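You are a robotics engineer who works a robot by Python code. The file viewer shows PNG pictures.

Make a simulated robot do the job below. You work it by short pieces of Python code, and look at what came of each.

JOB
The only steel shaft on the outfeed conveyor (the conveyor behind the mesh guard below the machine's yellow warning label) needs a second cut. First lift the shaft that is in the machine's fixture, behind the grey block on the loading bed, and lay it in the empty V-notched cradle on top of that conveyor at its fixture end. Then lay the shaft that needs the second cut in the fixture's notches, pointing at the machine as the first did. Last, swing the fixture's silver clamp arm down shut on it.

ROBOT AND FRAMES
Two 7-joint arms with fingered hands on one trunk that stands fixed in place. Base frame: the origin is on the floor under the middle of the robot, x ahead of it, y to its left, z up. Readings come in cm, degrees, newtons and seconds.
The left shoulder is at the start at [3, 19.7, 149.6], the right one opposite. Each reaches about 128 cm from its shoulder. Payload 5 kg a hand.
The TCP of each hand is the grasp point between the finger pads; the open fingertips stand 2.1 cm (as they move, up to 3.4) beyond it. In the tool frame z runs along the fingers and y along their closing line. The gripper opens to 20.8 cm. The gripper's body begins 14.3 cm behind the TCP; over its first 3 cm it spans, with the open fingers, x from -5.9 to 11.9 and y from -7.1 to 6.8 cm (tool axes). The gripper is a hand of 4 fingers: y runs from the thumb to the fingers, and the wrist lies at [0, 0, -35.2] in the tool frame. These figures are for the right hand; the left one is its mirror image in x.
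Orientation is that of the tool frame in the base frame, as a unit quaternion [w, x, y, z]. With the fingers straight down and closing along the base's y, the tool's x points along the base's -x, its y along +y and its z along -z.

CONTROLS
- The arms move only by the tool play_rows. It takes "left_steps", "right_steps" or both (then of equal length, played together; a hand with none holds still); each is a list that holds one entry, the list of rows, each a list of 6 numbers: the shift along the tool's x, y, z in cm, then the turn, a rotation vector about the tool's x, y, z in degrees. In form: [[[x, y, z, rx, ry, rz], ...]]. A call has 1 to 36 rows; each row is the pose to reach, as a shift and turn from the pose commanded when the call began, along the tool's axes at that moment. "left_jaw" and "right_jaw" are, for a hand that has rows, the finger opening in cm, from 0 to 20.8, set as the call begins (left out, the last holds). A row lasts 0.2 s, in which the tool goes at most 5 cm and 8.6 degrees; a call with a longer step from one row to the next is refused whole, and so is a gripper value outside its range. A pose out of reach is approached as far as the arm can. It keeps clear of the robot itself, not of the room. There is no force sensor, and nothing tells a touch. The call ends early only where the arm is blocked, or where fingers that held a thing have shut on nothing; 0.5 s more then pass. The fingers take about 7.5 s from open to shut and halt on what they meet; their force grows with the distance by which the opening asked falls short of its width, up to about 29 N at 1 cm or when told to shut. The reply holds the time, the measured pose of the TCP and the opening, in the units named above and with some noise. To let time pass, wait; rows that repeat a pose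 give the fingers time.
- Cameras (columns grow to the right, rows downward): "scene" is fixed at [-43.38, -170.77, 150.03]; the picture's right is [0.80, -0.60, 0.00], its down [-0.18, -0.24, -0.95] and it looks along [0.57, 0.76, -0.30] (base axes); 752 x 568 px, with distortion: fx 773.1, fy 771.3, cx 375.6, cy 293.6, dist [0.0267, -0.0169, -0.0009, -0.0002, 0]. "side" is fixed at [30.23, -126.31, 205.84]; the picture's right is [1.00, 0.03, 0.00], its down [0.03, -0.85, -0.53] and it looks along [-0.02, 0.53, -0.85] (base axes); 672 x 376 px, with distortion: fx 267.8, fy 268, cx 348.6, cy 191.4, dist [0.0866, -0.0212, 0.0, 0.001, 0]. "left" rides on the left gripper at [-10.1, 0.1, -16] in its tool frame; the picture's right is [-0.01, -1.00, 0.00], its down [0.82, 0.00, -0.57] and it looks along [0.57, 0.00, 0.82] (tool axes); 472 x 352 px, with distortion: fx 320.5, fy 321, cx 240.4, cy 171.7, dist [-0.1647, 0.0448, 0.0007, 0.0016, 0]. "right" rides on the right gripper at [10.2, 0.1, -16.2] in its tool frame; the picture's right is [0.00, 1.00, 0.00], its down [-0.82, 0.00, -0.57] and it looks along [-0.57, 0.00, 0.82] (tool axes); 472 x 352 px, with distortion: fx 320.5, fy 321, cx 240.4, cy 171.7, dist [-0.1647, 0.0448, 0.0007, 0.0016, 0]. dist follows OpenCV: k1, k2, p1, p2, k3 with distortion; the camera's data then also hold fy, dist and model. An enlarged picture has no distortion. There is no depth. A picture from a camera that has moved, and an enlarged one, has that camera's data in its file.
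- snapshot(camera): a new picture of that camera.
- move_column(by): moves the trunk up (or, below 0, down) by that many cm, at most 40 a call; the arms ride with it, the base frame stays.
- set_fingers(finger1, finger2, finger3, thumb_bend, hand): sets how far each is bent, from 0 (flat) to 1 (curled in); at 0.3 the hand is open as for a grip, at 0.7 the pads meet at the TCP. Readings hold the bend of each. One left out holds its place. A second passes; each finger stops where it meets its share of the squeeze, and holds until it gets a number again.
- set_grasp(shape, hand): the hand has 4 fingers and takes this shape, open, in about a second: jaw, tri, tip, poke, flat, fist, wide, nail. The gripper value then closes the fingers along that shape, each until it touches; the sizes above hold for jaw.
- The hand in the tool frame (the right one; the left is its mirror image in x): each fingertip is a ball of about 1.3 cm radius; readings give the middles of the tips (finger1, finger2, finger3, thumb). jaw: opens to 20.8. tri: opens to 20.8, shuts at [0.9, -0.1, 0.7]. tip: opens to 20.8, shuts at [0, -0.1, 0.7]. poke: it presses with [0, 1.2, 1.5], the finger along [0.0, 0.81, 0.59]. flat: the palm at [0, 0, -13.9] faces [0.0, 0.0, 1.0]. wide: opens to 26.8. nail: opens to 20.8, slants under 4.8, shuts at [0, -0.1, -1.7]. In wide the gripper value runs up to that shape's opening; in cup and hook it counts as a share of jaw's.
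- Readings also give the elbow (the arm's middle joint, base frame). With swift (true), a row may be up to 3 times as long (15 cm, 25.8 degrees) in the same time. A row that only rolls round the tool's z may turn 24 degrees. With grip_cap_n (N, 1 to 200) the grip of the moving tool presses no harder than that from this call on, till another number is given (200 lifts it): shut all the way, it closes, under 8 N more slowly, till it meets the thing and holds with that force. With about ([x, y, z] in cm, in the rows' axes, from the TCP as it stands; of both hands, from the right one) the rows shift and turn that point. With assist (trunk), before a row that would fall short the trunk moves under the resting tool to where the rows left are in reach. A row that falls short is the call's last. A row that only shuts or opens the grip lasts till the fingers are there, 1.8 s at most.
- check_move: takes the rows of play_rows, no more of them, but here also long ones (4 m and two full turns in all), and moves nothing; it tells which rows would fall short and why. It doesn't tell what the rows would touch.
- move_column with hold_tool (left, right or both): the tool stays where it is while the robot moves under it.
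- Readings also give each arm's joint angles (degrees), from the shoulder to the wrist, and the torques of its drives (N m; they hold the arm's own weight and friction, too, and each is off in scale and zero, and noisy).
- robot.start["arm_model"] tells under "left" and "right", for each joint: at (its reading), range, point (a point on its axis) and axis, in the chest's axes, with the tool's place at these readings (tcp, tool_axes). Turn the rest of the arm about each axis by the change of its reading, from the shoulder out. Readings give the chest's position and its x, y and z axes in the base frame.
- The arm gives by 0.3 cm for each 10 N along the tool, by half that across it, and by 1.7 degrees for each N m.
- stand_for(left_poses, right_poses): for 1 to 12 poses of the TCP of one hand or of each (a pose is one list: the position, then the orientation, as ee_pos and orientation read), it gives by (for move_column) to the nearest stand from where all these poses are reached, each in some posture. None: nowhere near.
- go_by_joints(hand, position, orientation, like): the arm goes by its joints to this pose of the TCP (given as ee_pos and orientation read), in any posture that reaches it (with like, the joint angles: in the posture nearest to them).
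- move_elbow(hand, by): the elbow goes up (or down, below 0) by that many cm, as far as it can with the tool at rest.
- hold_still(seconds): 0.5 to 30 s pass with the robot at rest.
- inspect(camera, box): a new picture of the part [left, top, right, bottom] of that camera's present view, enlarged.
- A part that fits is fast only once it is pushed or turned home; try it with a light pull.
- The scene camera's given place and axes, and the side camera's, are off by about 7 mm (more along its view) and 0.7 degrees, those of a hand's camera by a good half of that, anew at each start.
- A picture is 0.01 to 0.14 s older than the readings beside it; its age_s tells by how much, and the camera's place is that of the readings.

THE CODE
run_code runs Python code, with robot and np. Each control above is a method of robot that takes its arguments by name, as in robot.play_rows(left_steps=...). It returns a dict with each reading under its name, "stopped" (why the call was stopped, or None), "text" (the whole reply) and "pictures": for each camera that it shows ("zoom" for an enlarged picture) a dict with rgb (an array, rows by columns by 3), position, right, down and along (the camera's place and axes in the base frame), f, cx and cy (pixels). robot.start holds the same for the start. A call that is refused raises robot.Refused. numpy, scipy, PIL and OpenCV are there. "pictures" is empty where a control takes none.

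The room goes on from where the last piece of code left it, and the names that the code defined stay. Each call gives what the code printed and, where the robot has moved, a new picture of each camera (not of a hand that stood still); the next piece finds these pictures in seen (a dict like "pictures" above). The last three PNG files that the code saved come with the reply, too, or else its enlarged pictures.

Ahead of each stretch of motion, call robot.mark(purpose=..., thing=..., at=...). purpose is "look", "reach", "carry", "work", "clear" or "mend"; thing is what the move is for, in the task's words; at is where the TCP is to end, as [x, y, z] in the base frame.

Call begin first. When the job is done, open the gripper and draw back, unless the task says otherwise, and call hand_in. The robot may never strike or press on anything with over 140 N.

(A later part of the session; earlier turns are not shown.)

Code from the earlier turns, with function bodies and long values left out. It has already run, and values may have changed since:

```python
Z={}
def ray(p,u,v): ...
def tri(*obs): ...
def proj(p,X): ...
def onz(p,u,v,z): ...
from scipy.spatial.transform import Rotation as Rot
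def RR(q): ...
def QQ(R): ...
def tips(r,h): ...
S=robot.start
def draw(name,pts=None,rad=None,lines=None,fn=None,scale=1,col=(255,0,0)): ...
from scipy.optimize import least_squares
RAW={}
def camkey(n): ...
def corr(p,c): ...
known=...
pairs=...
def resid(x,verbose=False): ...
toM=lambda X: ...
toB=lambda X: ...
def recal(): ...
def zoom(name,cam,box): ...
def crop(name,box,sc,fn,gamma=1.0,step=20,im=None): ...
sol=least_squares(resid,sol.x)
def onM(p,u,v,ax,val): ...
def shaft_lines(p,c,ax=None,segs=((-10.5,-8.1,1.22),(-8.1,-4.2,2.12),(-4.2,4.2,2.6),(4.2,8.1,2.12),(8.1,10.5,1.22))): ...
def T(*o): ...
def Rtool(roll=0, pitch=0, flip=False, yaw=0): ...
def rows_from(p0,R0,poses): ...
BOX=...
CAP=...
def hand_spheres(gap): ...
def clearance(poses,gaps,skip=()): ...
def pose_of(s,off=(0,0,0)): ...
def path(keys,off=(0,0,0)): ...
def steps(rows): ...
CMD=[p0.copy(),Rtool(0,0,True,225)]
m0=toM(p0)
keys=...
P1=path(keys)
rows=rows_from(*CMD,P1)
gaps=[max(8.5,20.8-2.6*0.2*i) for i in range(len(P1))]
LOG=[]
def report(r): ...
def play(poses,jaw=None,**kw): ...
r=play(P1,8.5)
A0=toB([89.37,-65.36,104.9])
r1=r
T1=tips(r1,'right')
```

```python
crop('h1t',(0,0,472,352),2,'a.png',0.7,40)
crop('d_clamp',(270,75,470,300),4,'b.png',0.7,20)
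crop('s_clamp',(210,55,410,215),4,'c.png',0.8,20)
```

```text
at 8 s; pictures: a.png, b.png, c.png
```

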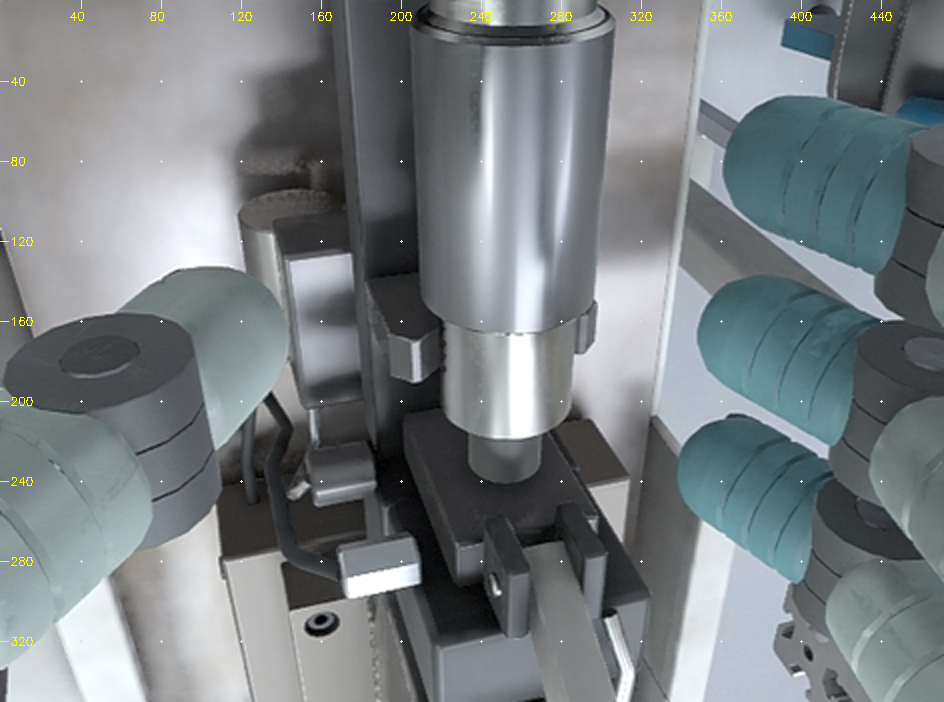

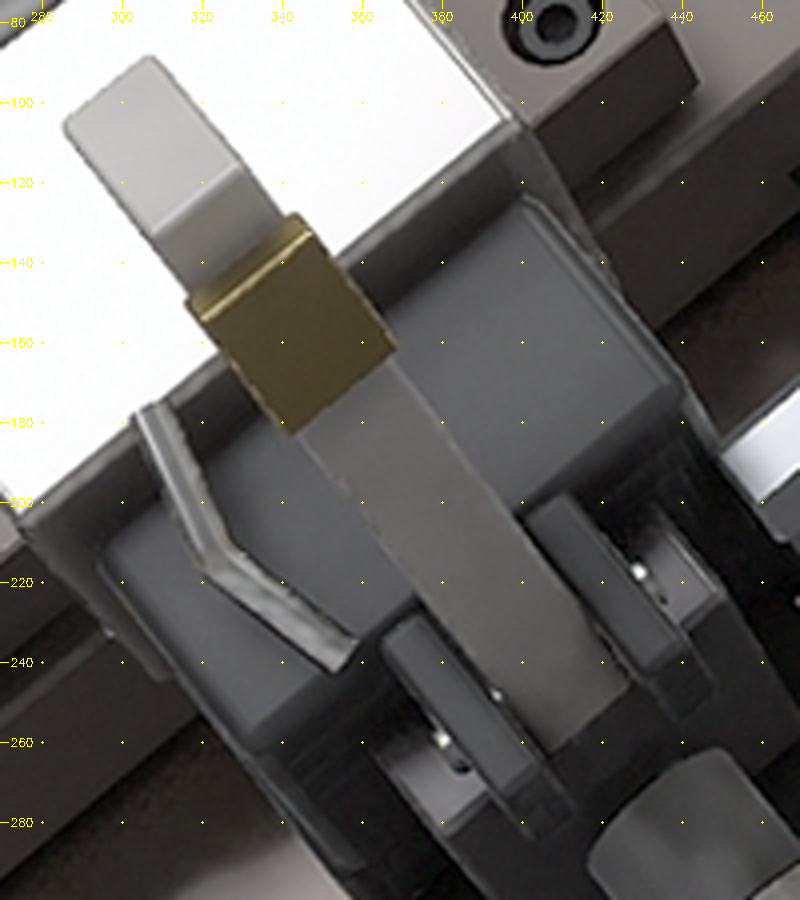

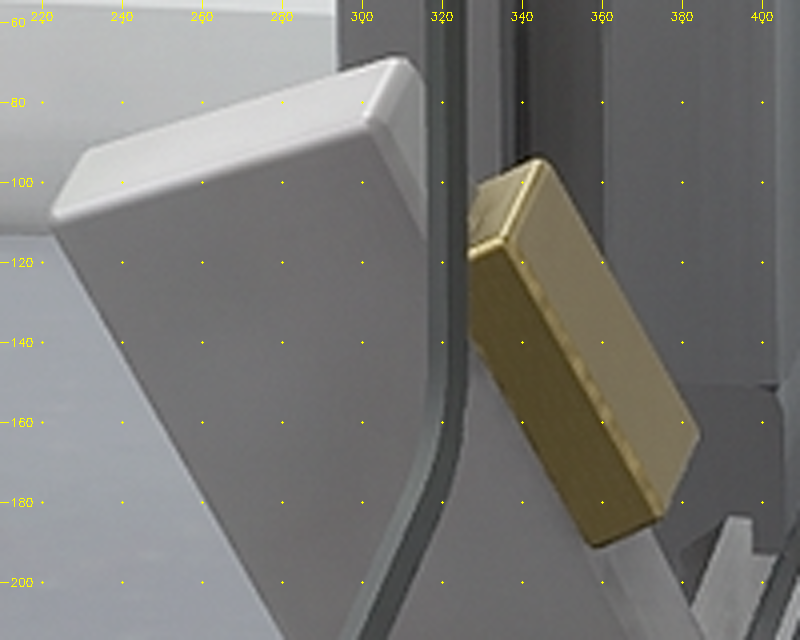

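```python
HP={}  # picture name -> reading at which it was taken
for n in('h1','h1z','h1a','h1b','h1c','h1t'):HP[n]=r1
HP['right0']=S
def corrh(n,c,e=np.zeros(6)):
    p=RAW[n];r=HP[n];R=RR(r['right_orientation'])
    q=corr(p,np.r_[R@c[:3],R@c[3:]])
    t=np.array(r['right_ee_pos']);Re=Rot.from_rotvec(np.radians(e[3:])).as_matrix()
    return corr(q,np.r_[t+Re@(q['position']-t)+e[:3]-q['position'],e[3:]])
del pairs['pad1']
pairs['p1']=[('s_clamp',345.5,94.5),('d_clamp',347,131),('h1c',225,329)]
pairs['p2']=[('s_clamp',335.5,116),('d_clamp',320,154),('h1c',275,314)]
pairs['p3']=[('s_clamp',384.5,163),('d_clamp',368.5,161.5),('h1c',203,250)]
pairs['p4']=[('s_clamp',375.5,185),('d_clamp',342,183.5),('h1c',249,235)]
pairs['f1'].append(('h1a',330,144));pairs['f2'].append(('h1a',334,75));pairs['f3'].append(('h1b',287,133));pairs['f4'].append(('h1b',290,89))
pairs['greyN']=[('s_clamp',236,404),('d_clamp',275,205),('h1c',248,146)]
pairs['greyF']=[('s_clamp',286,290),('d_clamp',398,105),('h1c',68,194)]
htips=[('h1t',400,84,0),('h1t',382.5,170,1),('h1t',369,238.5,2),('h1t',103.5,170,3)]
stips=[('s_t1',541,300,0),('s_t1',347,292,1),('s_t1',155,284,2)]
def resid2(x,verbose=False):
    C={'s':x[:6],'d':x[6:12]};ch=x[12:18];e1=x[18:24];eR=x[24:27];eL=x[27:30];r=[]
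    P={n:corr(RAW[n],C[camkey(n)]) for n in RAW if camkey(n)}
    for n in HP:P[n]=corrh(n,ch,e1)
    pe=lambda n,u,v,X:(proj(P[n],X)[0]-[u,v])/P[n]['f']*((X-P[n]['position'])@P[n]['along'])
    for n,u,v,X in known:
        e=pe(n,u,v,X+(eR if 'rh' in n else eL));r+=list(e/0.1)
        if verbose:print(n,e)
    t=np.array(r1['right_ee_pos']);TT=t+e1[:3]+Rot.from_rotvec(np.radians(e1[3:])).apply(T1-t)
    for n,u,v,i in htips:
        e=pe(n,u,v,TT[i]);r+=list(e/0.04)
        if verbose:print(n,e)
    for n,u,v,i in stips:
        e=pe(n,u,v,TT[i]);r+=list(e/[0.05,0.25])
        if verbose:print(n,e)
    XX={}
    for k,ob in pairs.items():
        X=tri(*[(P[n],u,v) for n,u,v in ob])[0];XX[k]=X
        es=[pe(n,u,v,X) for n,u,v in ob]
        for e in es:r+=list(e/0.06)
        if verbose:print(k,toM(X),np.linalg.norm(es,axis=1))
    r+=[(XX['Atip'][2]-XX['Atail'][2])/0.1,(XX['Btip'][2]-XX['Btail'][2])/0.1]
    for c in C.values(): r+=list(c[:3]/0.6)+list(c[3:]/0.5)
    r+=list(ch[:3]/0.35)+list(ch[3:]/0.35)+list(e1[:3]/0.1)+list(e1[3:]/0.15)+list(eR/0.1)+list(eL/0.1)
    return np.array(r)
sol2=least_squares(resid2,np.r_[sol.x,np.zeros(18)]);print(sol2.x.reshape(-1,6));resid2(sol2.x,True)
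```

```text
[[-0.68  0.65  0.63  0.28  0.33  0.06]
 [-0.06  0.37 -0.39  0.34 -0.42 -0.04]
 [-0.01 -0.27  0.5   0.86  0.07 -0.43]
 [ 0.1   0.21  0.03  0.12 -0.09  0.02]
 [-0.09 -0.23  0.06  0.01 -0.01 -0.09]]
s_rh [-0.05  0.03]
s_rh [-0.01  0.06]
s_rh [0.05 0.05]
s_lh [-0.02  0.03]
s_lh [0.04 0.02]
s_lh [-0.01  0.07]
s_lh [ 0.13 -0.12]
d_rh [ 0.13 -0.25]
d_lh [-0.05 -0.  ]
d_lh [ 0.02 -0.02]
d_lh [-0.03 -0.08]
d_lh [-0.05 -0.03]
h1t [-0.02  0.  ]
h1t [ 0.01 -0.02]
h1t [-0.06  0.  ]
h1t [0.1  0.02]
s_t1 [ 0.   -0.15]
s_t1 [ 0.05 -0.19]
s_t1 [ 0.02 -0.16]
Atip [ 99.96 -65.77 105.2 ] [0.06 0.07]
Atail [ 78.95 -65.77 105.16] [0.04 0.03]
Btip [99.36 -5.25 96.19] [0.02 0.02]
Btail [78.41 -5.1  96.09] [0.01 0.  ]
rodn [ 74.55 -78.68 129.15] [0.05 0.04]
rodf [ 73.04 -64.93 126.85] [0.01 0.01]
rodm [ 74.54 -72.47 128.33] [0.01 0.01]
guard [ 72.03 -49.62 130.91] [0.01 0.  ]
b1 [ 93.78 -24.14  95.31] [0.03 0.03]
b2 [ 95.46 -24.14  95.35] [0.01 0.02]
b3 [ 93.79 -31.13  93.6 ] [0.02 0.01]
b4 [ 95.5  -31.19  93.65] [0.01 0.01]
b5 [ 93.79 -28.2   94.18] [0.02 0.01]
b6 [ 95.51 -28.32  94.25] [0.03 0.03]
g1 [ 82.33 -24.15  95.31] [0.01 0.  ]
g2 [ 83.97 -24.14  95.34] [0.04 0.04]
g3 [ 82.35 -31.17  93.7 ] [0.02 0.02]
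g4 [ 84.02 -31.21  93.75] [0.01 0.01]
g5 [ 82.29 -28.37  94.29] [0.01 0.  ]
g6 [ 83.99 -28.42  94.33] [0.02 0.02]
f1 [ 93.98 -68.29 104.55] [0.02 0.06 0.06]
f2 [ 95.45 -68.28 104.56] [0.05 0.02 0.08]
f3 [ 82.49 -68.3  104.6 ] [0.05 0.11 0.1 ]
f4 [ 83.96 -68.3  104.62] [0.04 0.12 0.09]
plateN [ 96.51 -69.18 100.21] [0.11 0.11]
plateF [ 96.5  -62.37 100.21] [0.08 0.08]
p1 [ 74.42 -64.93 118.87] [0.04 0.08 0.06]
p2 [ 74.43 -66.67 118.86] [0.02 0.05 0.04]
p3 [ 75.6  -64.96 116.78] [0.02 0.04 0.02]
p4 [ 75.59 -66.66 116.73] [0.01 0.03 0.02]
greyN [ 71.86 -69.91 110.99] [0.07 0.1  0.06]
greyF [ 71.86 -61.68 111.07] [0.05 0.05 0.02]
at 8 s; pictures: none, as the robot has not moved
```

```python
CAL={'s':sol2.x[:6],'d':sol2.x[6:12]};recal();CH=sol2.x[12:18]
def zoom(name,cam,box):
    r=robot.inspect(camera=cam,box=box); RAW[name]=r['pictures']['zoom']
    if camkey(name): Z[name]=corr(RAW[name],CAL[camkey(name)])
    else: HP[name]=LOG[-1];Z[name]=corrh(name,CH)
    return Z[name]
A0=toB([89.45,-65.77,105.18]);B0=toB([88.89,-5.18,96.14]);C0=toB([88.9,-26.46,95.68])
for k in BOX: BOX[k]=tuple(np.array(v)+[0.12,-0.41,0.22] for v in BOX[k])
for k in CAP: CAP[k]=(np.array(CAP[k][0])+[0.12,-0.41,0.22],np.array(CAP[k][1])+[0.12,-0.41,0.22],CAP[k][2])
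OFF=(0,0,-0.62)
def state_now(ang,off): return [*toM(CMD[0]+CMD[1]@np.array(off,float)),*ang]
s0=state_now((17,0,0),OFF);print(np.array(s0))
sA=[89.48,-65.93,104.95,17,0,0]
P2=path([(0,s0),(7,sA)],OFF);print(steps(rows_from(*CMD,P2)),clearance(P2,8.5))
r=play(P2);r2=r
zoom('s_g1','scene',[400,380,560,500]);zoom('h2','right',[90,20,390,270])
draw('s_g1',tips(r,'right'),1.3,fn='a.png');draw('h2',tips(r,'right'),1.3,lines=shaft_lines('h2',A0),scale=2,fn='b.png');
```

```text
[ 89.2  -62.57 114.09  17.     0.     0.  ]
(np.float64(2.07), np.float64(0.0), 7) {'guardR': (9.0, 0), 'guardFar': (60.8, 0), 'guardL': (12.4, 5), 'sensblk': (9.1, 5), 'wall': (7.4, 6), 'grey': (7.6, 2), 'brk': (5.1, 1), 'rod': (9.4, 2), 'sens': (8.4, 0), 'cable': (8.5, 6), 'clamp': (6.3, 1)}
t 9.9 stopped None TCP M [ 89.29 -66.08 104.49] err M [-0.19  0.03  0.13] rot err M [0.04 0.08 0.05]
gap 8.43 tips tool [[3.68, 5.49, 0.78], [0.04, 5.52, 0.75], [-3.67, 5.5, 0.8], [-0.04, -5.79, 0.58]] 
tips M [[92.97, -71.55, 105.34], [89.33, -71.58, 105.38], [85.62, -71.58, 105.33], [89.24, -60.71, 102.25]]
q [-82.1, -61.1, -124.6, 55.2, -77.8, 65.3, 91.1] tau [-2.31, 59.95, 14.15, -12.06, -1.64, 0.09, -0.08] elbow M [ 47.99 -47.2  154.51] chest [0.43, -0.53, 149.39]
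at 10 s; pictures: scene, right, side, a.png, b.png
```

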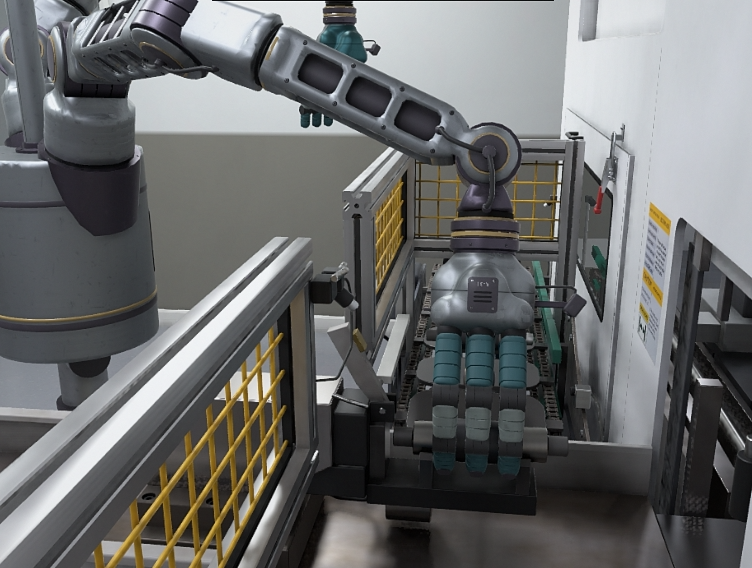

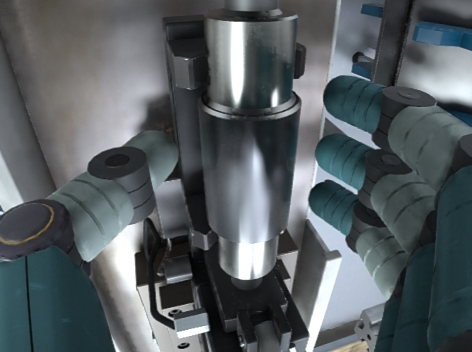

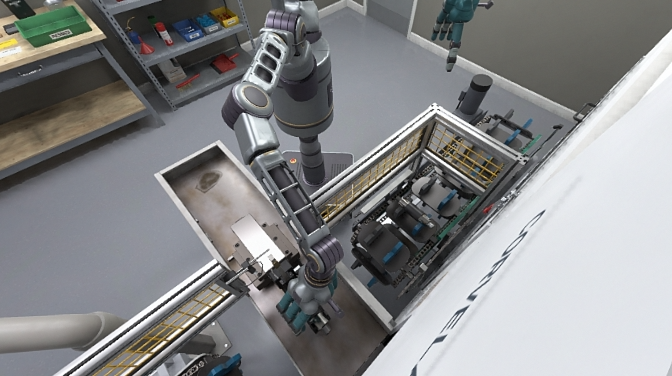

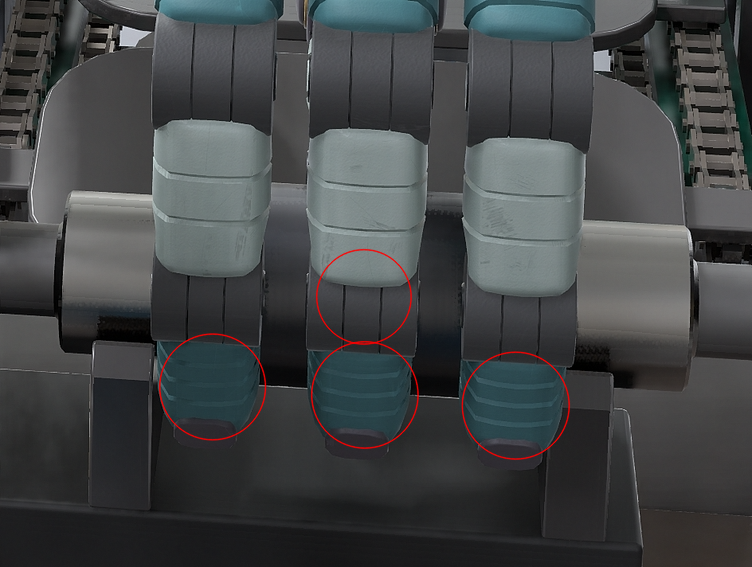

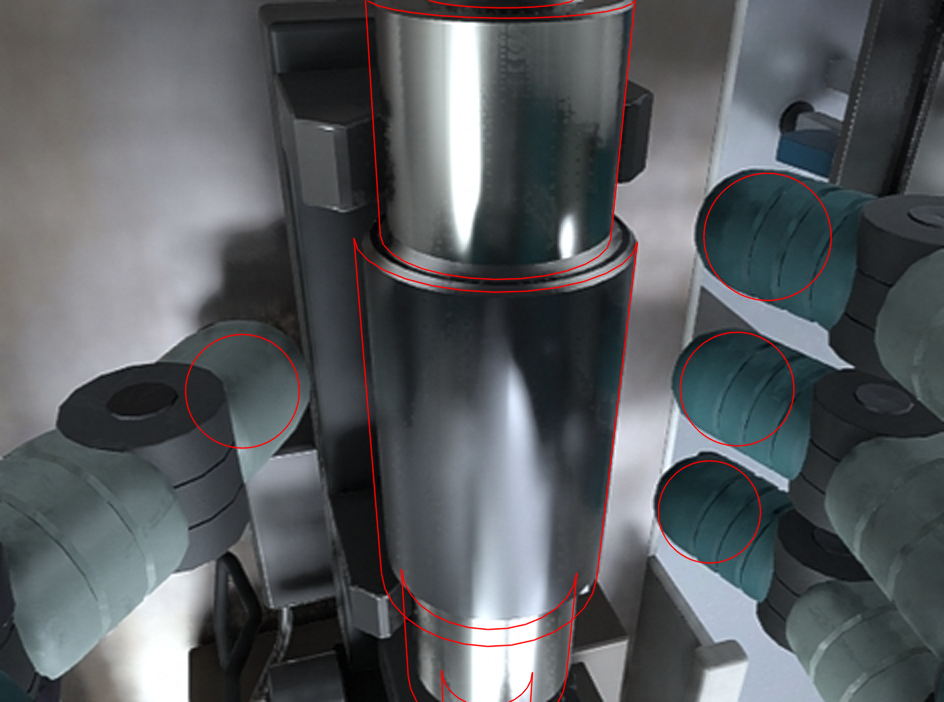

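```python
hold=lambda n:[(CMD[0].copy(),CMD[1].copy())]*n
r=play(hold(2),3.0);r3=r
zoom('s_g2','scene',[370,380,580,520]);zoom('h3','right',[90,20,390,270])
draw('s_g2',lines=shaft_lines('s_g2',A0),fn='a.png');draw('h3',tips(r,'right'),1.3,lines=shaft_lines('h3',A0),scale=2,fn='b.png');
print(r['text'])
```

```text
t 12.0 stopped None TCP M [ 89.12 -66.35 104.39] err M [-0.36 -0.24  0.03] rot err M [-0.29 -0.06  0.03]
gap 4.19 tips tool [[3.75, 3.31, 0.79], [0.05, 3.3, 0.79], [-3.69, 3.33, 0.81], [-0.11, -3.49, 0.53]] 
tips M [[92.88, -69.75, 104.62], [89.18, -69.74, 104.62], [85.44, -69.78, 104.6], [89.01, -63.18, 102.85]]
q [-82.0, -61.0, -124.7, 55.6, -78.0, 65.0, 91.6] tau [-2.96, 65.59, 16.25, -13.26, -1.83, 0.37, -0.03] elbow M [ 47.89 -47.34 154.62] chest [0.31, -0.67, 149.34]
time: 12.0
left_ee_pos: [71.15, -2.13, 133.53]
left_orientation: [-0.001, 0.0, 1.0, 0.001]
left_finger_gap: 20.78
left_shape: jaw
left_bend: [0.3, 0.3, 0.3, 0.3]
left_fingertips: [[-3.68, 11.76, 0.83], [-0.04, 11.72, 0.81], [3.71, 11.69, 0.83], [0.03, -12.09, 0.54]]
left_joint angles: [-27.4, 41.1, -9.1, 85.0, -14.4, 62.0, 117.9]
left_joint torques: [-21.09, -49.86, 7.79, -15.31, 0.09, -0.2, 1.17]
left_elbow: [34.49, 16.55, 186.07]
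right_ee_pos: [16.1, -109.94, 104.39]
right_orientation: [0.139, 0.913, -0.378, -0.057]
right_finger_gap: 4.19
right_shape: jaw
right_bend: [0.62, 0.62, 0.62, 0.62]
right_fingertips: [[3.75, 3.31, 0.79], [0.05, 3.3, 0.79], [-3.69, 3.33, 0.81], [-0.11, -3.49, 0.53]]
right_joint angles: [-82.0, -61.0, -124.7, 55.6, -78.0, 65.0, 91.6]
right_joint torques: [-2.96, 65.59, 16.25, -13.26, -1.83, 0.37, -0.03]
right_elbow: [0.39, -67.34, 154.62]
right joints allow a turn about the tool's z of: [80.0, -260.0]
trunk travel left (down, up): [-34.8, 14.2]
chest position: [0.31, -0.67, 149.34]
chest axes: [[1.0, 0.0, -0.0027], [0.0, 1.0, 0.0041], [0.0027, -0.0041, 1.0]]
at 12 s; pictures: scene, right, side, a.png, b.png
```

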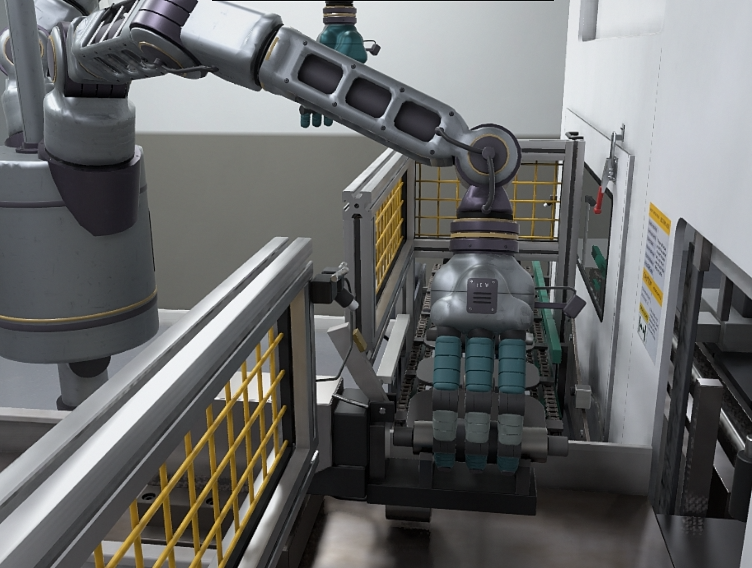

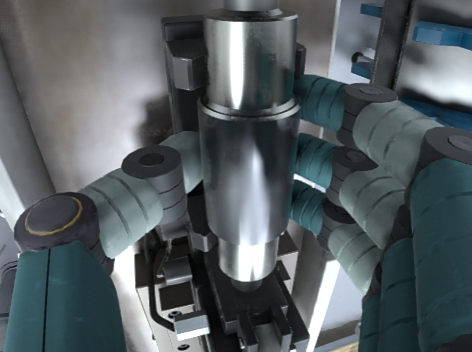

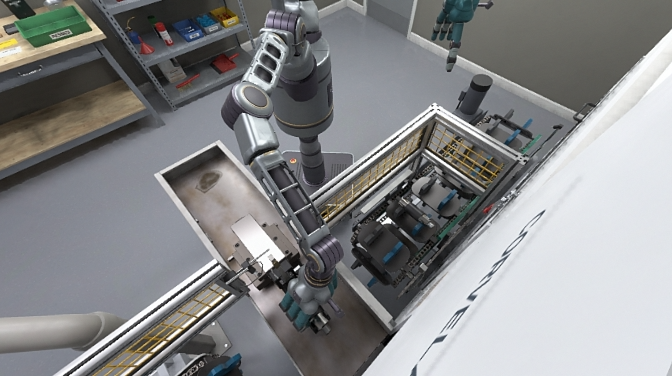

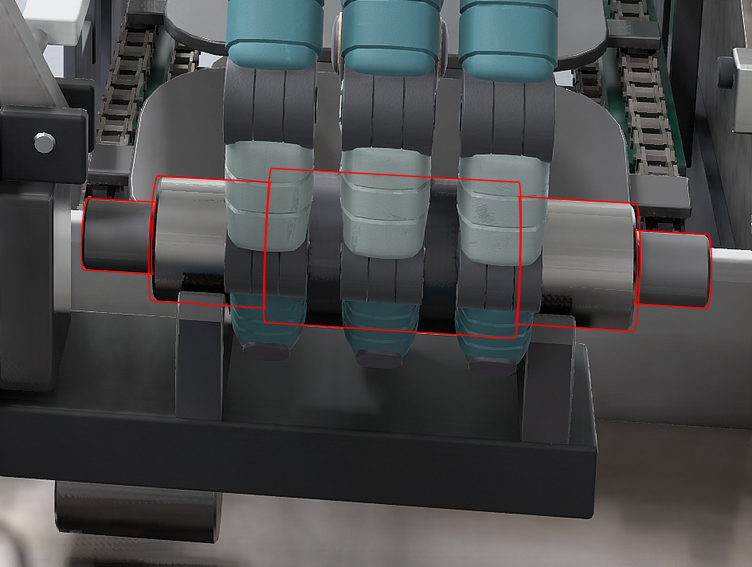

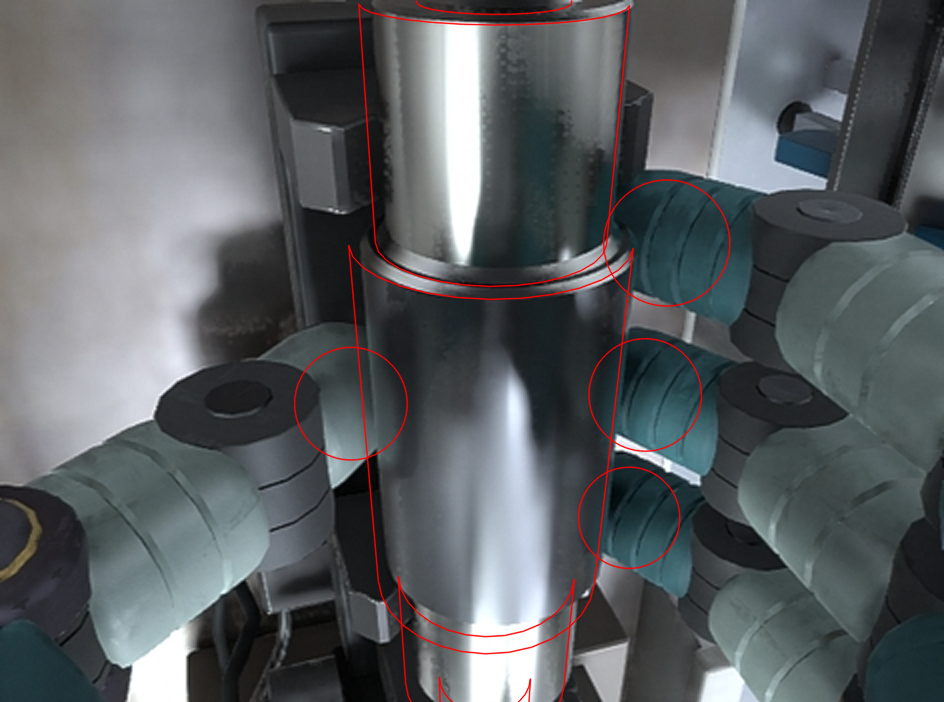

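```python
robot.mark(purpose='carry',thing="the shaft from the fixture, to the empty V-notched cradle",at=[float(v) for v in C0-[0,0,0.6]])
def ds(s,*d): return list(np.array(s,float)+np.r_[d,np.zeros(6-len(d))])
keys=[(0,sA),(2,ds(sA,0.15,0,0.9)),(4,ds(sA,0.8,0,2.0)),(6,ds(sA,1.15,0.2,4.0)),(8,ds(sA,1.2,1.0,6.3))]
P3=path(keys,OFF);print(steps(rows_from(*CMD,P3)))
r=play(P3);r4=r;sL=keys[-1][1]
Aoff=RR(r3['right_orientation']).T@(A0-np.array(r3['right_ee_pos']));print('shaft in tool',Aoff)
def held(r,off): R=RR(r['right_orientation']);return np.array(r['right_ee_pos'])+R@off,R[:,0]
c,ax=held(r,Aoff);print(toM(c))
zoom('s_g3','scene',[370,340,590,500]);zoom('h4','right',[90,20,390,270])
draw('s_g3',lines=shaft_lines('s_g3',c,ax),fn='a.png');draw('h4',lines=shaft_lines('h4',c,ax),scale=2,fn='b.png');
```

```text
(np.float64(1.48), np.float64(0.0), 8)
t 14.8 stopped None TCP M [ 90.33 -65.17 110.8 ] err M [-0.35 -0.06  0.14] rot err M [-0.22  0.11  0.15]
gap 3.96 tips tool [[3.7, 3.15, 0.76], [0.01, 3.21, 0.86], [-3.69, 3.23, 0.75], [-0.01, -3.62, 0.56]] 
tips M [[94.04, -68.4, 111.0], [90.35, -68.49, 110.93], [86.65, -68.49, 111.05], [90.31, -61.88, 109.19]]
q [-82.1, -56.8, -122.7, 56.3, -75.9, 69.2, 90.7] tau [-3.91, 79.4, 20.13, -19.55, -3.77, -0.05, -0.01] elbow M [ 48.21 -46.64 157.89] chest [0.43, -0.83, 149.3]
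shaft in tool [ 0.33 -0.32 -0.93]
[ 90.66 -64.59 111.59]
at 15 s; pictures: scene, right, side, a.png, b.png
```

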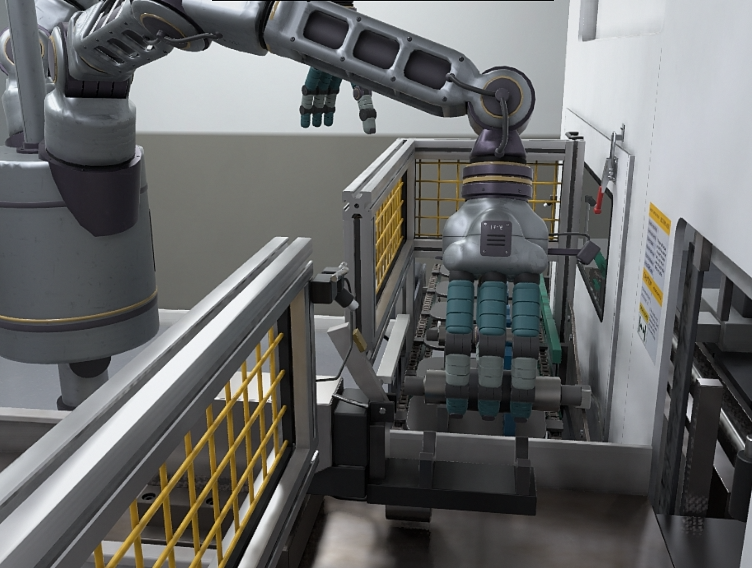

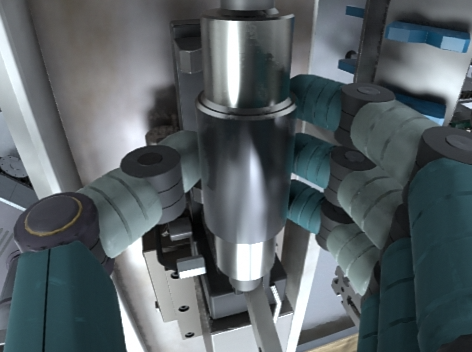

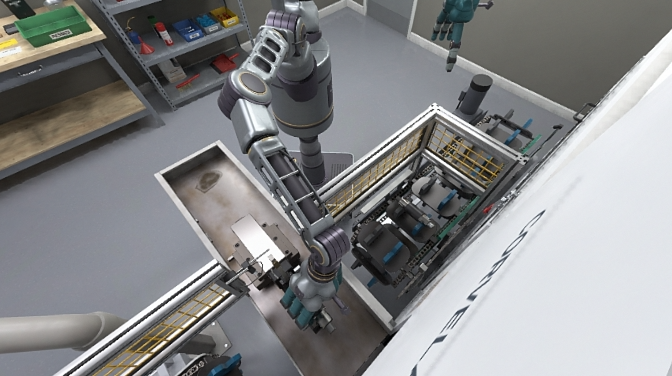

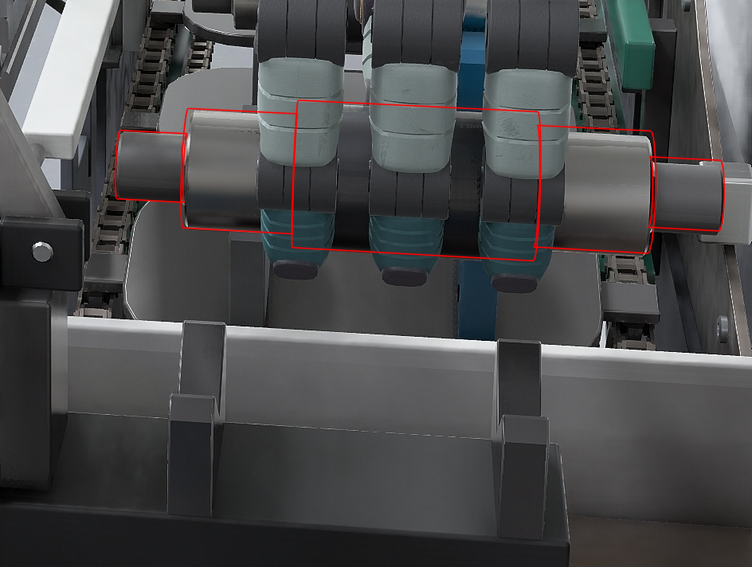

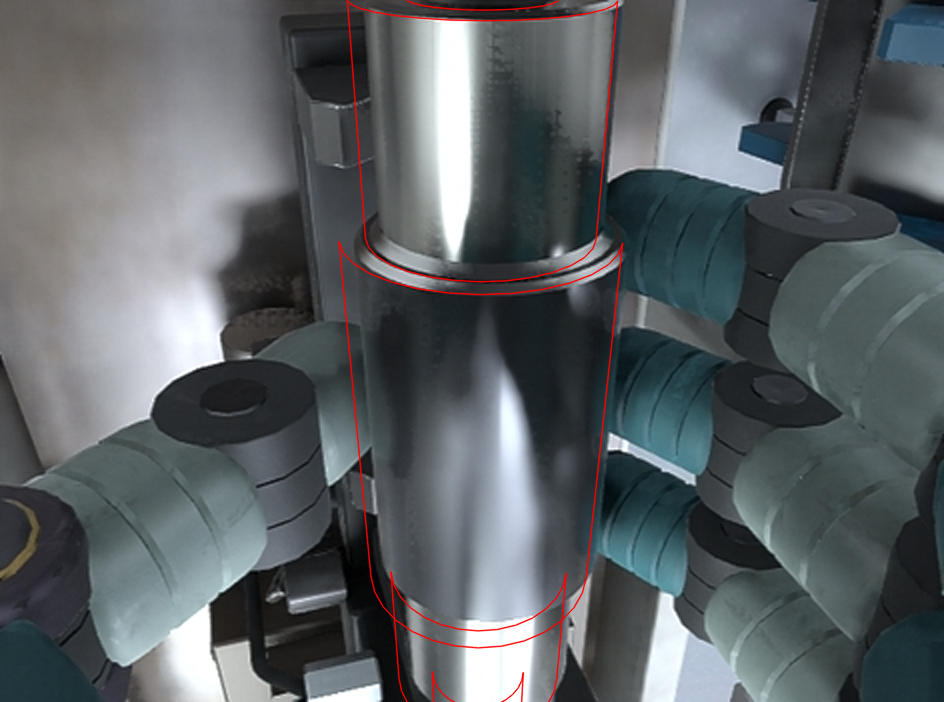

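```python
print('rail',T(('s_clamp',423,285),('d_guard',637,148)),T(('s_clamp',486,290),('d_guard',661,169)))
print('lil sensor',T(('d_clamp',487,162),('h1t',170,297)) if False else '', toM(tri((Z['d_clamp'],478,187),(corrh('h1t',CH),189,283))[0]))
print('fix far lobes',onM('s_g3',499,340,2,104.57),onM('s_g3',541,342,2,104.57),onM('s_g3',502,415,2,104.57),onM('s_g3',549,417,2,104.57))
sC=[89.2,-26.5,95.35,17,0,0]
keys=[(0,sL),(4,[90.7,-57.5,112.3,17,0,0]),(11,[89.6,-35,109.5,17,0,0]),(16,ds(sC,0,0,8.0))]
P4=path(keys,OFF);rows=rows_from(*CMD,P4);print(steps(rows),clearance(P4,4.2))
print(robot.check_move(right_steps=[rows_from(*CMD,P4+[pose_of(sC,OFF)])])['text'])
zoom('s_arm','scene',[200,0,560,260])
def wrist(r): return np.array(r['right_ee_pos'])-35.2*RR(r['right_orientation'])[:,2]
E=np.array(r4['right_elbow']);W=wrist(r4)
draw('s_arm',[W+(E-W)*t for t in (0,.25,.5,.75)],5,lines=[[W,E]],fn='a.png');
zoom('d_arm','side',[220,70,400,270]);draw('d_arm',[W+(E-W)*t for t in (0,.25,.5,.75)],5,lines=[[W,E]],fn='b.png');
```

```text
rail (array([ 70.55, -21.73,  94.  ]), [0.02, 0.02]) (array([ 73.28, -21.65,  93.93]), [0.17, 0.17])
lil sensor  [ 77.32 -61.03 107.11]
fix far lobes [ 93.99 -62.8  104.57] [ 95.51 -62.76 104.57] [ 93.92 -68.32 104.57] [ 95.53 -68.26 104.57]
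(np.float64(3.72), np.float64(0.0), 16) {'guardR': (8.6, 15), 'guardFar': (23.4, 15), 'guardL': (14.7, 0), 'sensblk': (10.5, 0), 'wall': (6.2, 0), 'grey': (9.1, 0), 'brk': (6.4, 0), 'rod': (10.8, 0), 'sens': (9.8, 0), 'cable': (10.3, 0), 'clamp': (6.9, 1)}
every row is in reach
right fingertips at the last pose, as now bent (base frame): [[44.4, -86.8, 95.1], [41.7, -84.1, 95.1], [39.1, -81.5, 95.1], [46.4, -79.5, 93.3]]
at 15 s; pictures: scene, side, a.png, b.png
```

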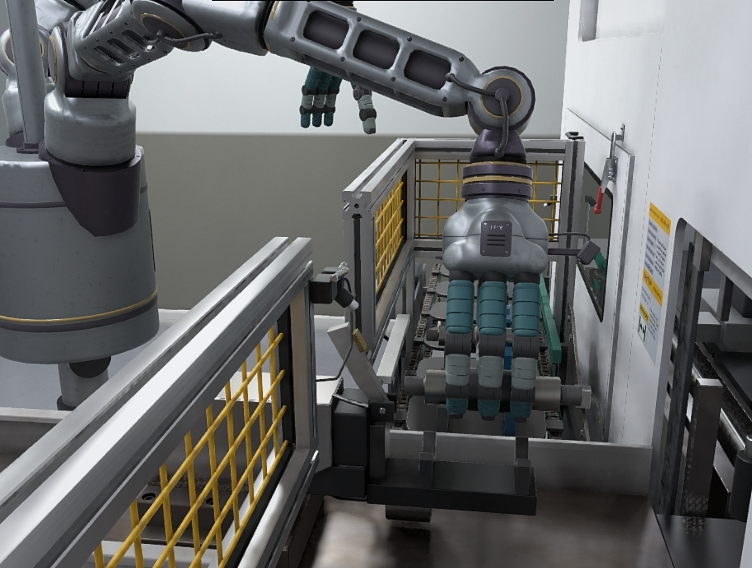

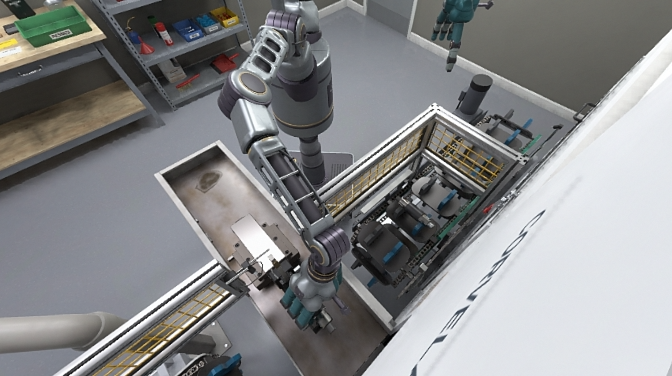

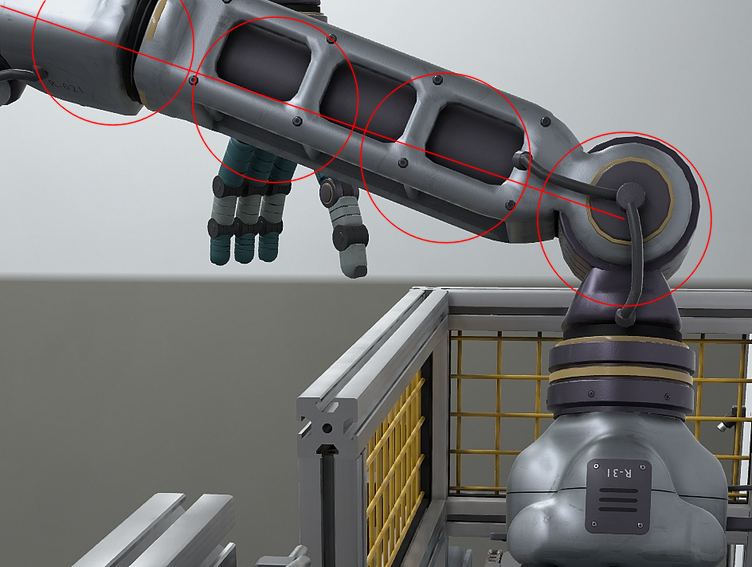

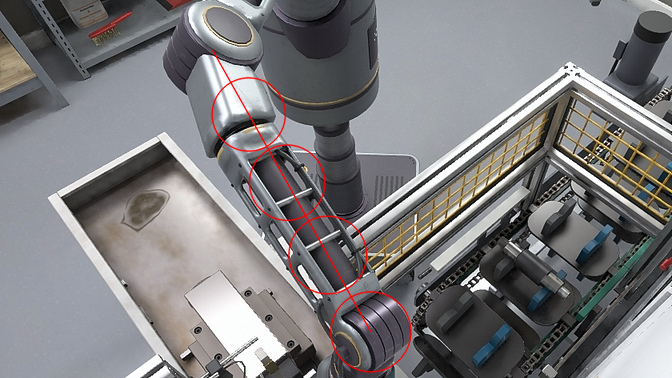

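```python
keys=[(0,sL),(4,[90.7,-57.5,112.3,17,0,0]),(11,[89.6,-35,109.0,17,0,0]),(15,[89.2,-27.3,103.5,17,0,0]),(18,ds(sC,0,0,5.0))]
P4=path(keys,OFF);print(steps(rows_from(*CMD,P4)))
r=play(P4);r5=r;sP=keys[-1][1]
def fore(r,dz=0):
    E=toM(r['right_elbow'])+[0,0,dz/2];W=toM(wrist(r))+[0,0,dz];X=np.array([W+(E-W)*t for t in np.linspace(0,1,60)])
    return {k:round(float(np.linalg.norm(np.maximum(np.maximum(BOX[k][0]-X,X-BOX[k][1]),0),axis=1).min()),1) for k in('guardR','guardFar')}
print(fore(r),fore(r,-5))
Aoff=np.array([0.3,-0.1,-0.9])
c,ax=held(r,Aoff);print(toM(c))
zoom('s_g4','scene',[405,320,565,440]);zoom('h5','right',[90,0,390,270]);zoom('d_g4','side',[345,210,425,280])
def crad_lines():
    L=[]
    for ks in (('b1','b2'),('b3','b4','b6','b5','b3'),('g1','g2'),('g3','g4','g6','g5','g3')):
        L.append([tri(*pairs[k][:2])[0] for k in ks])
    return L
draw('s_g4',lines=shaft_lines('s_g4',c,ax)+crad_lines(),fn='a.png');draw('h5',lines=shaft_lines('h5',c,ax)+crad_lines(),scale=2,fn='b.png');draw('d_g4',lines=shaft_lines('d_g4',c,ax)+crad_lines(),fn='c.png');
```

```text
(np.float64(3.69), np.float64(0.0), 18)
t 19.0 stopped None TCP M [ 88.94 -26.7   99.93] err M [-0.26 -0.02  0.17] rot err M [-0.04  0.27 -0.08]
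gap 3.97 tips tool [[3.7, 3.15, 0.76], [0.01, 3.21, 0.86], [-3.69, 3.23, 0.75], [-0.01, -3.62, 0.56]] 
tips M [[92.64, -29.94, 100.11], [88.95, -30.02, 100.05], [85.25, -30.0, 100.18], [88.93, -23.4, 98.33]]
q [-98.7, -59.6, -125.8, 84.4, -88.1, 70.8, 135.5] tau [-12.38, 65.69, 27.63, -10.56, -2.72, 2.96, -0.22] elbow M [ 55.99 -37.7  155.94] chest [0.69, -0.58, 149.38]
{'guardR': 8.8, 'guardFar': 29.5} {'guardR': 5.4, 'guardFar': 29.5}
[ 89.24 -26.34 100.76]
at 19 s; pictures: scene, right, side, a.png, b.png, c.png
```

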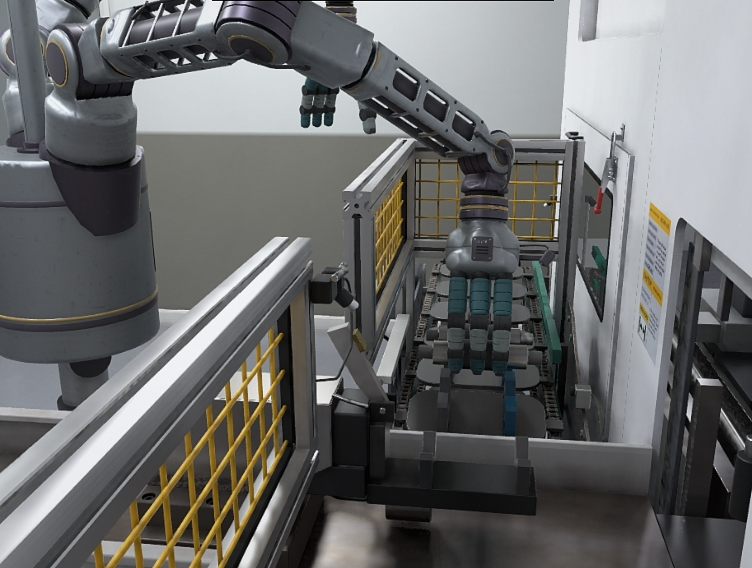

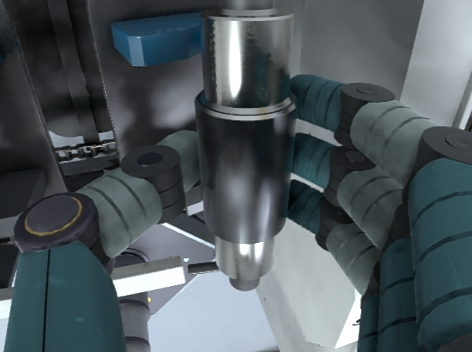

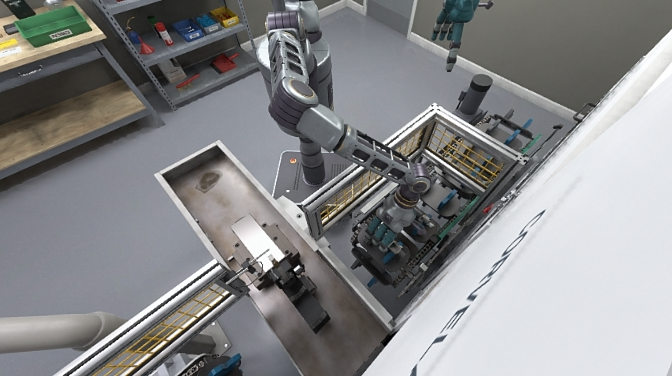

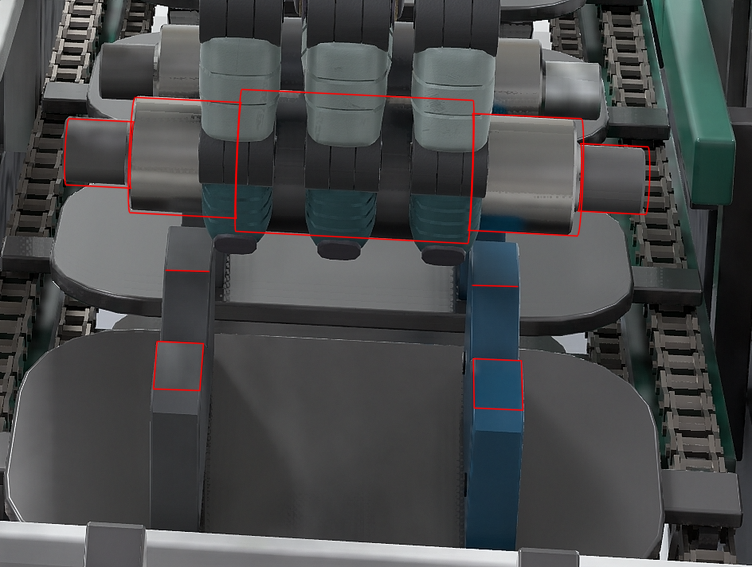

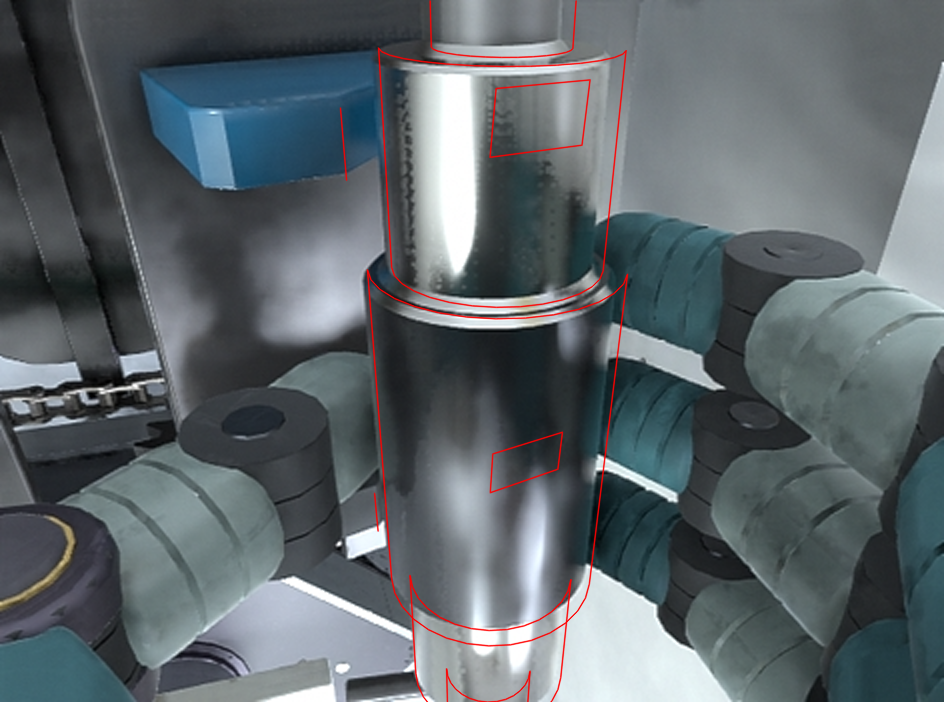

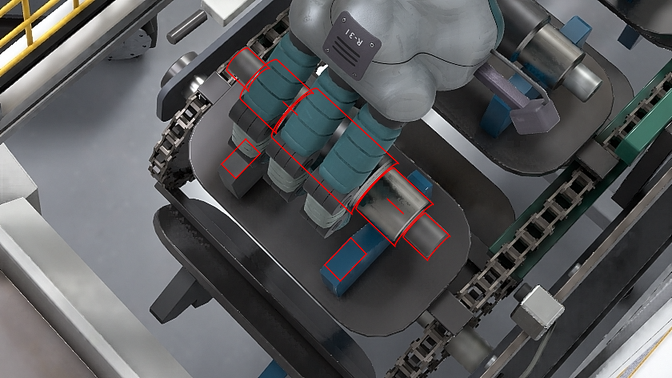

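```python
r=robot.move_elbow(hand='right',by=9);LOG.append(r);report(r);print(fore(r),fore(r,-5));print(toM(held(r,Aoff)[0]))
```

```text
t 20.3 stopped None TCP M [ 88.77 -26.46 100.15] err M [-0.43  0.22  0.39] rot err M [-0.04  0.27 -0.08]
gap 3.99 tips tool [[3.7, 3.15, 0.76], [0.0, 3.11, 0.79], [-3.71, 3.14, 0.78], [0.05, -3.77, 0.54]] 
tips M [[92.47, -29.7, 100.33], [88.77, -29.66, 100.31], [85.06, -29.69, 100.34], [88.82, -23.01, 98.53]]
q [-106.9, -52.0, -141.9, 84.9, -76.1, 60.3, 134.0] tau [-12.35, 68.99, 19.44, -16.71, -2.8, 3.05, -0.08] elbow M [ 57.12 -33.15 161.74] chest [0.76, -0.62, 148.94]
{'guardR': 10.3, 'guardFar': 29.2} {'guardR': 7.1, 'guardFar': 29.2}
[ 89.07 -26.1  100.98]
at 20 s; pictures: scene, side
```

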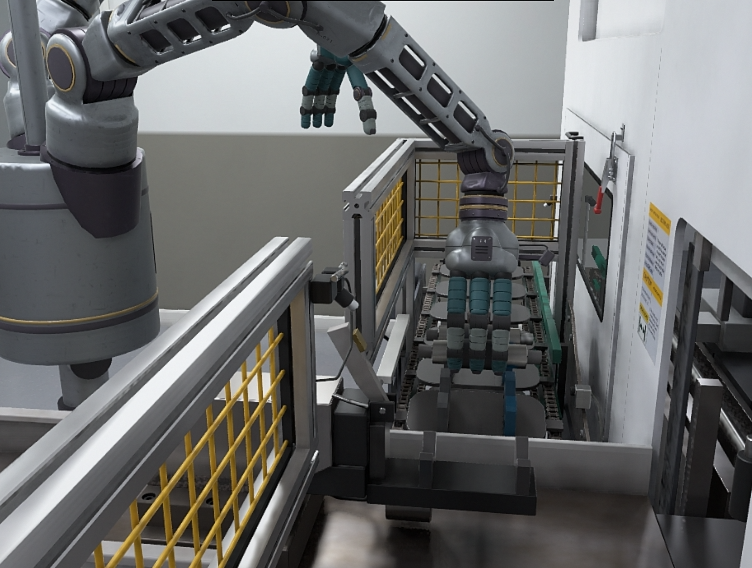

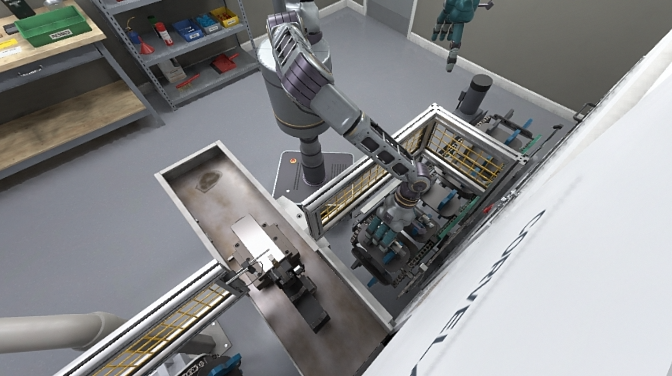

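```python
zoom('s_g5','scene',[410,320,540,418]);zoom('d_g5','side',[355,205,425,268])
c=toB([89.1,-26.25,100.85])
draw('s_g5',lines=shaft_lines('s_g5',c),scale=1.5,fn='a.png');draw('d_g5',lines=shaft_lines('d_g5',c),scale=2,fn='b.png');
```

```text
at 20 s; pictures: a.png, b.png
```

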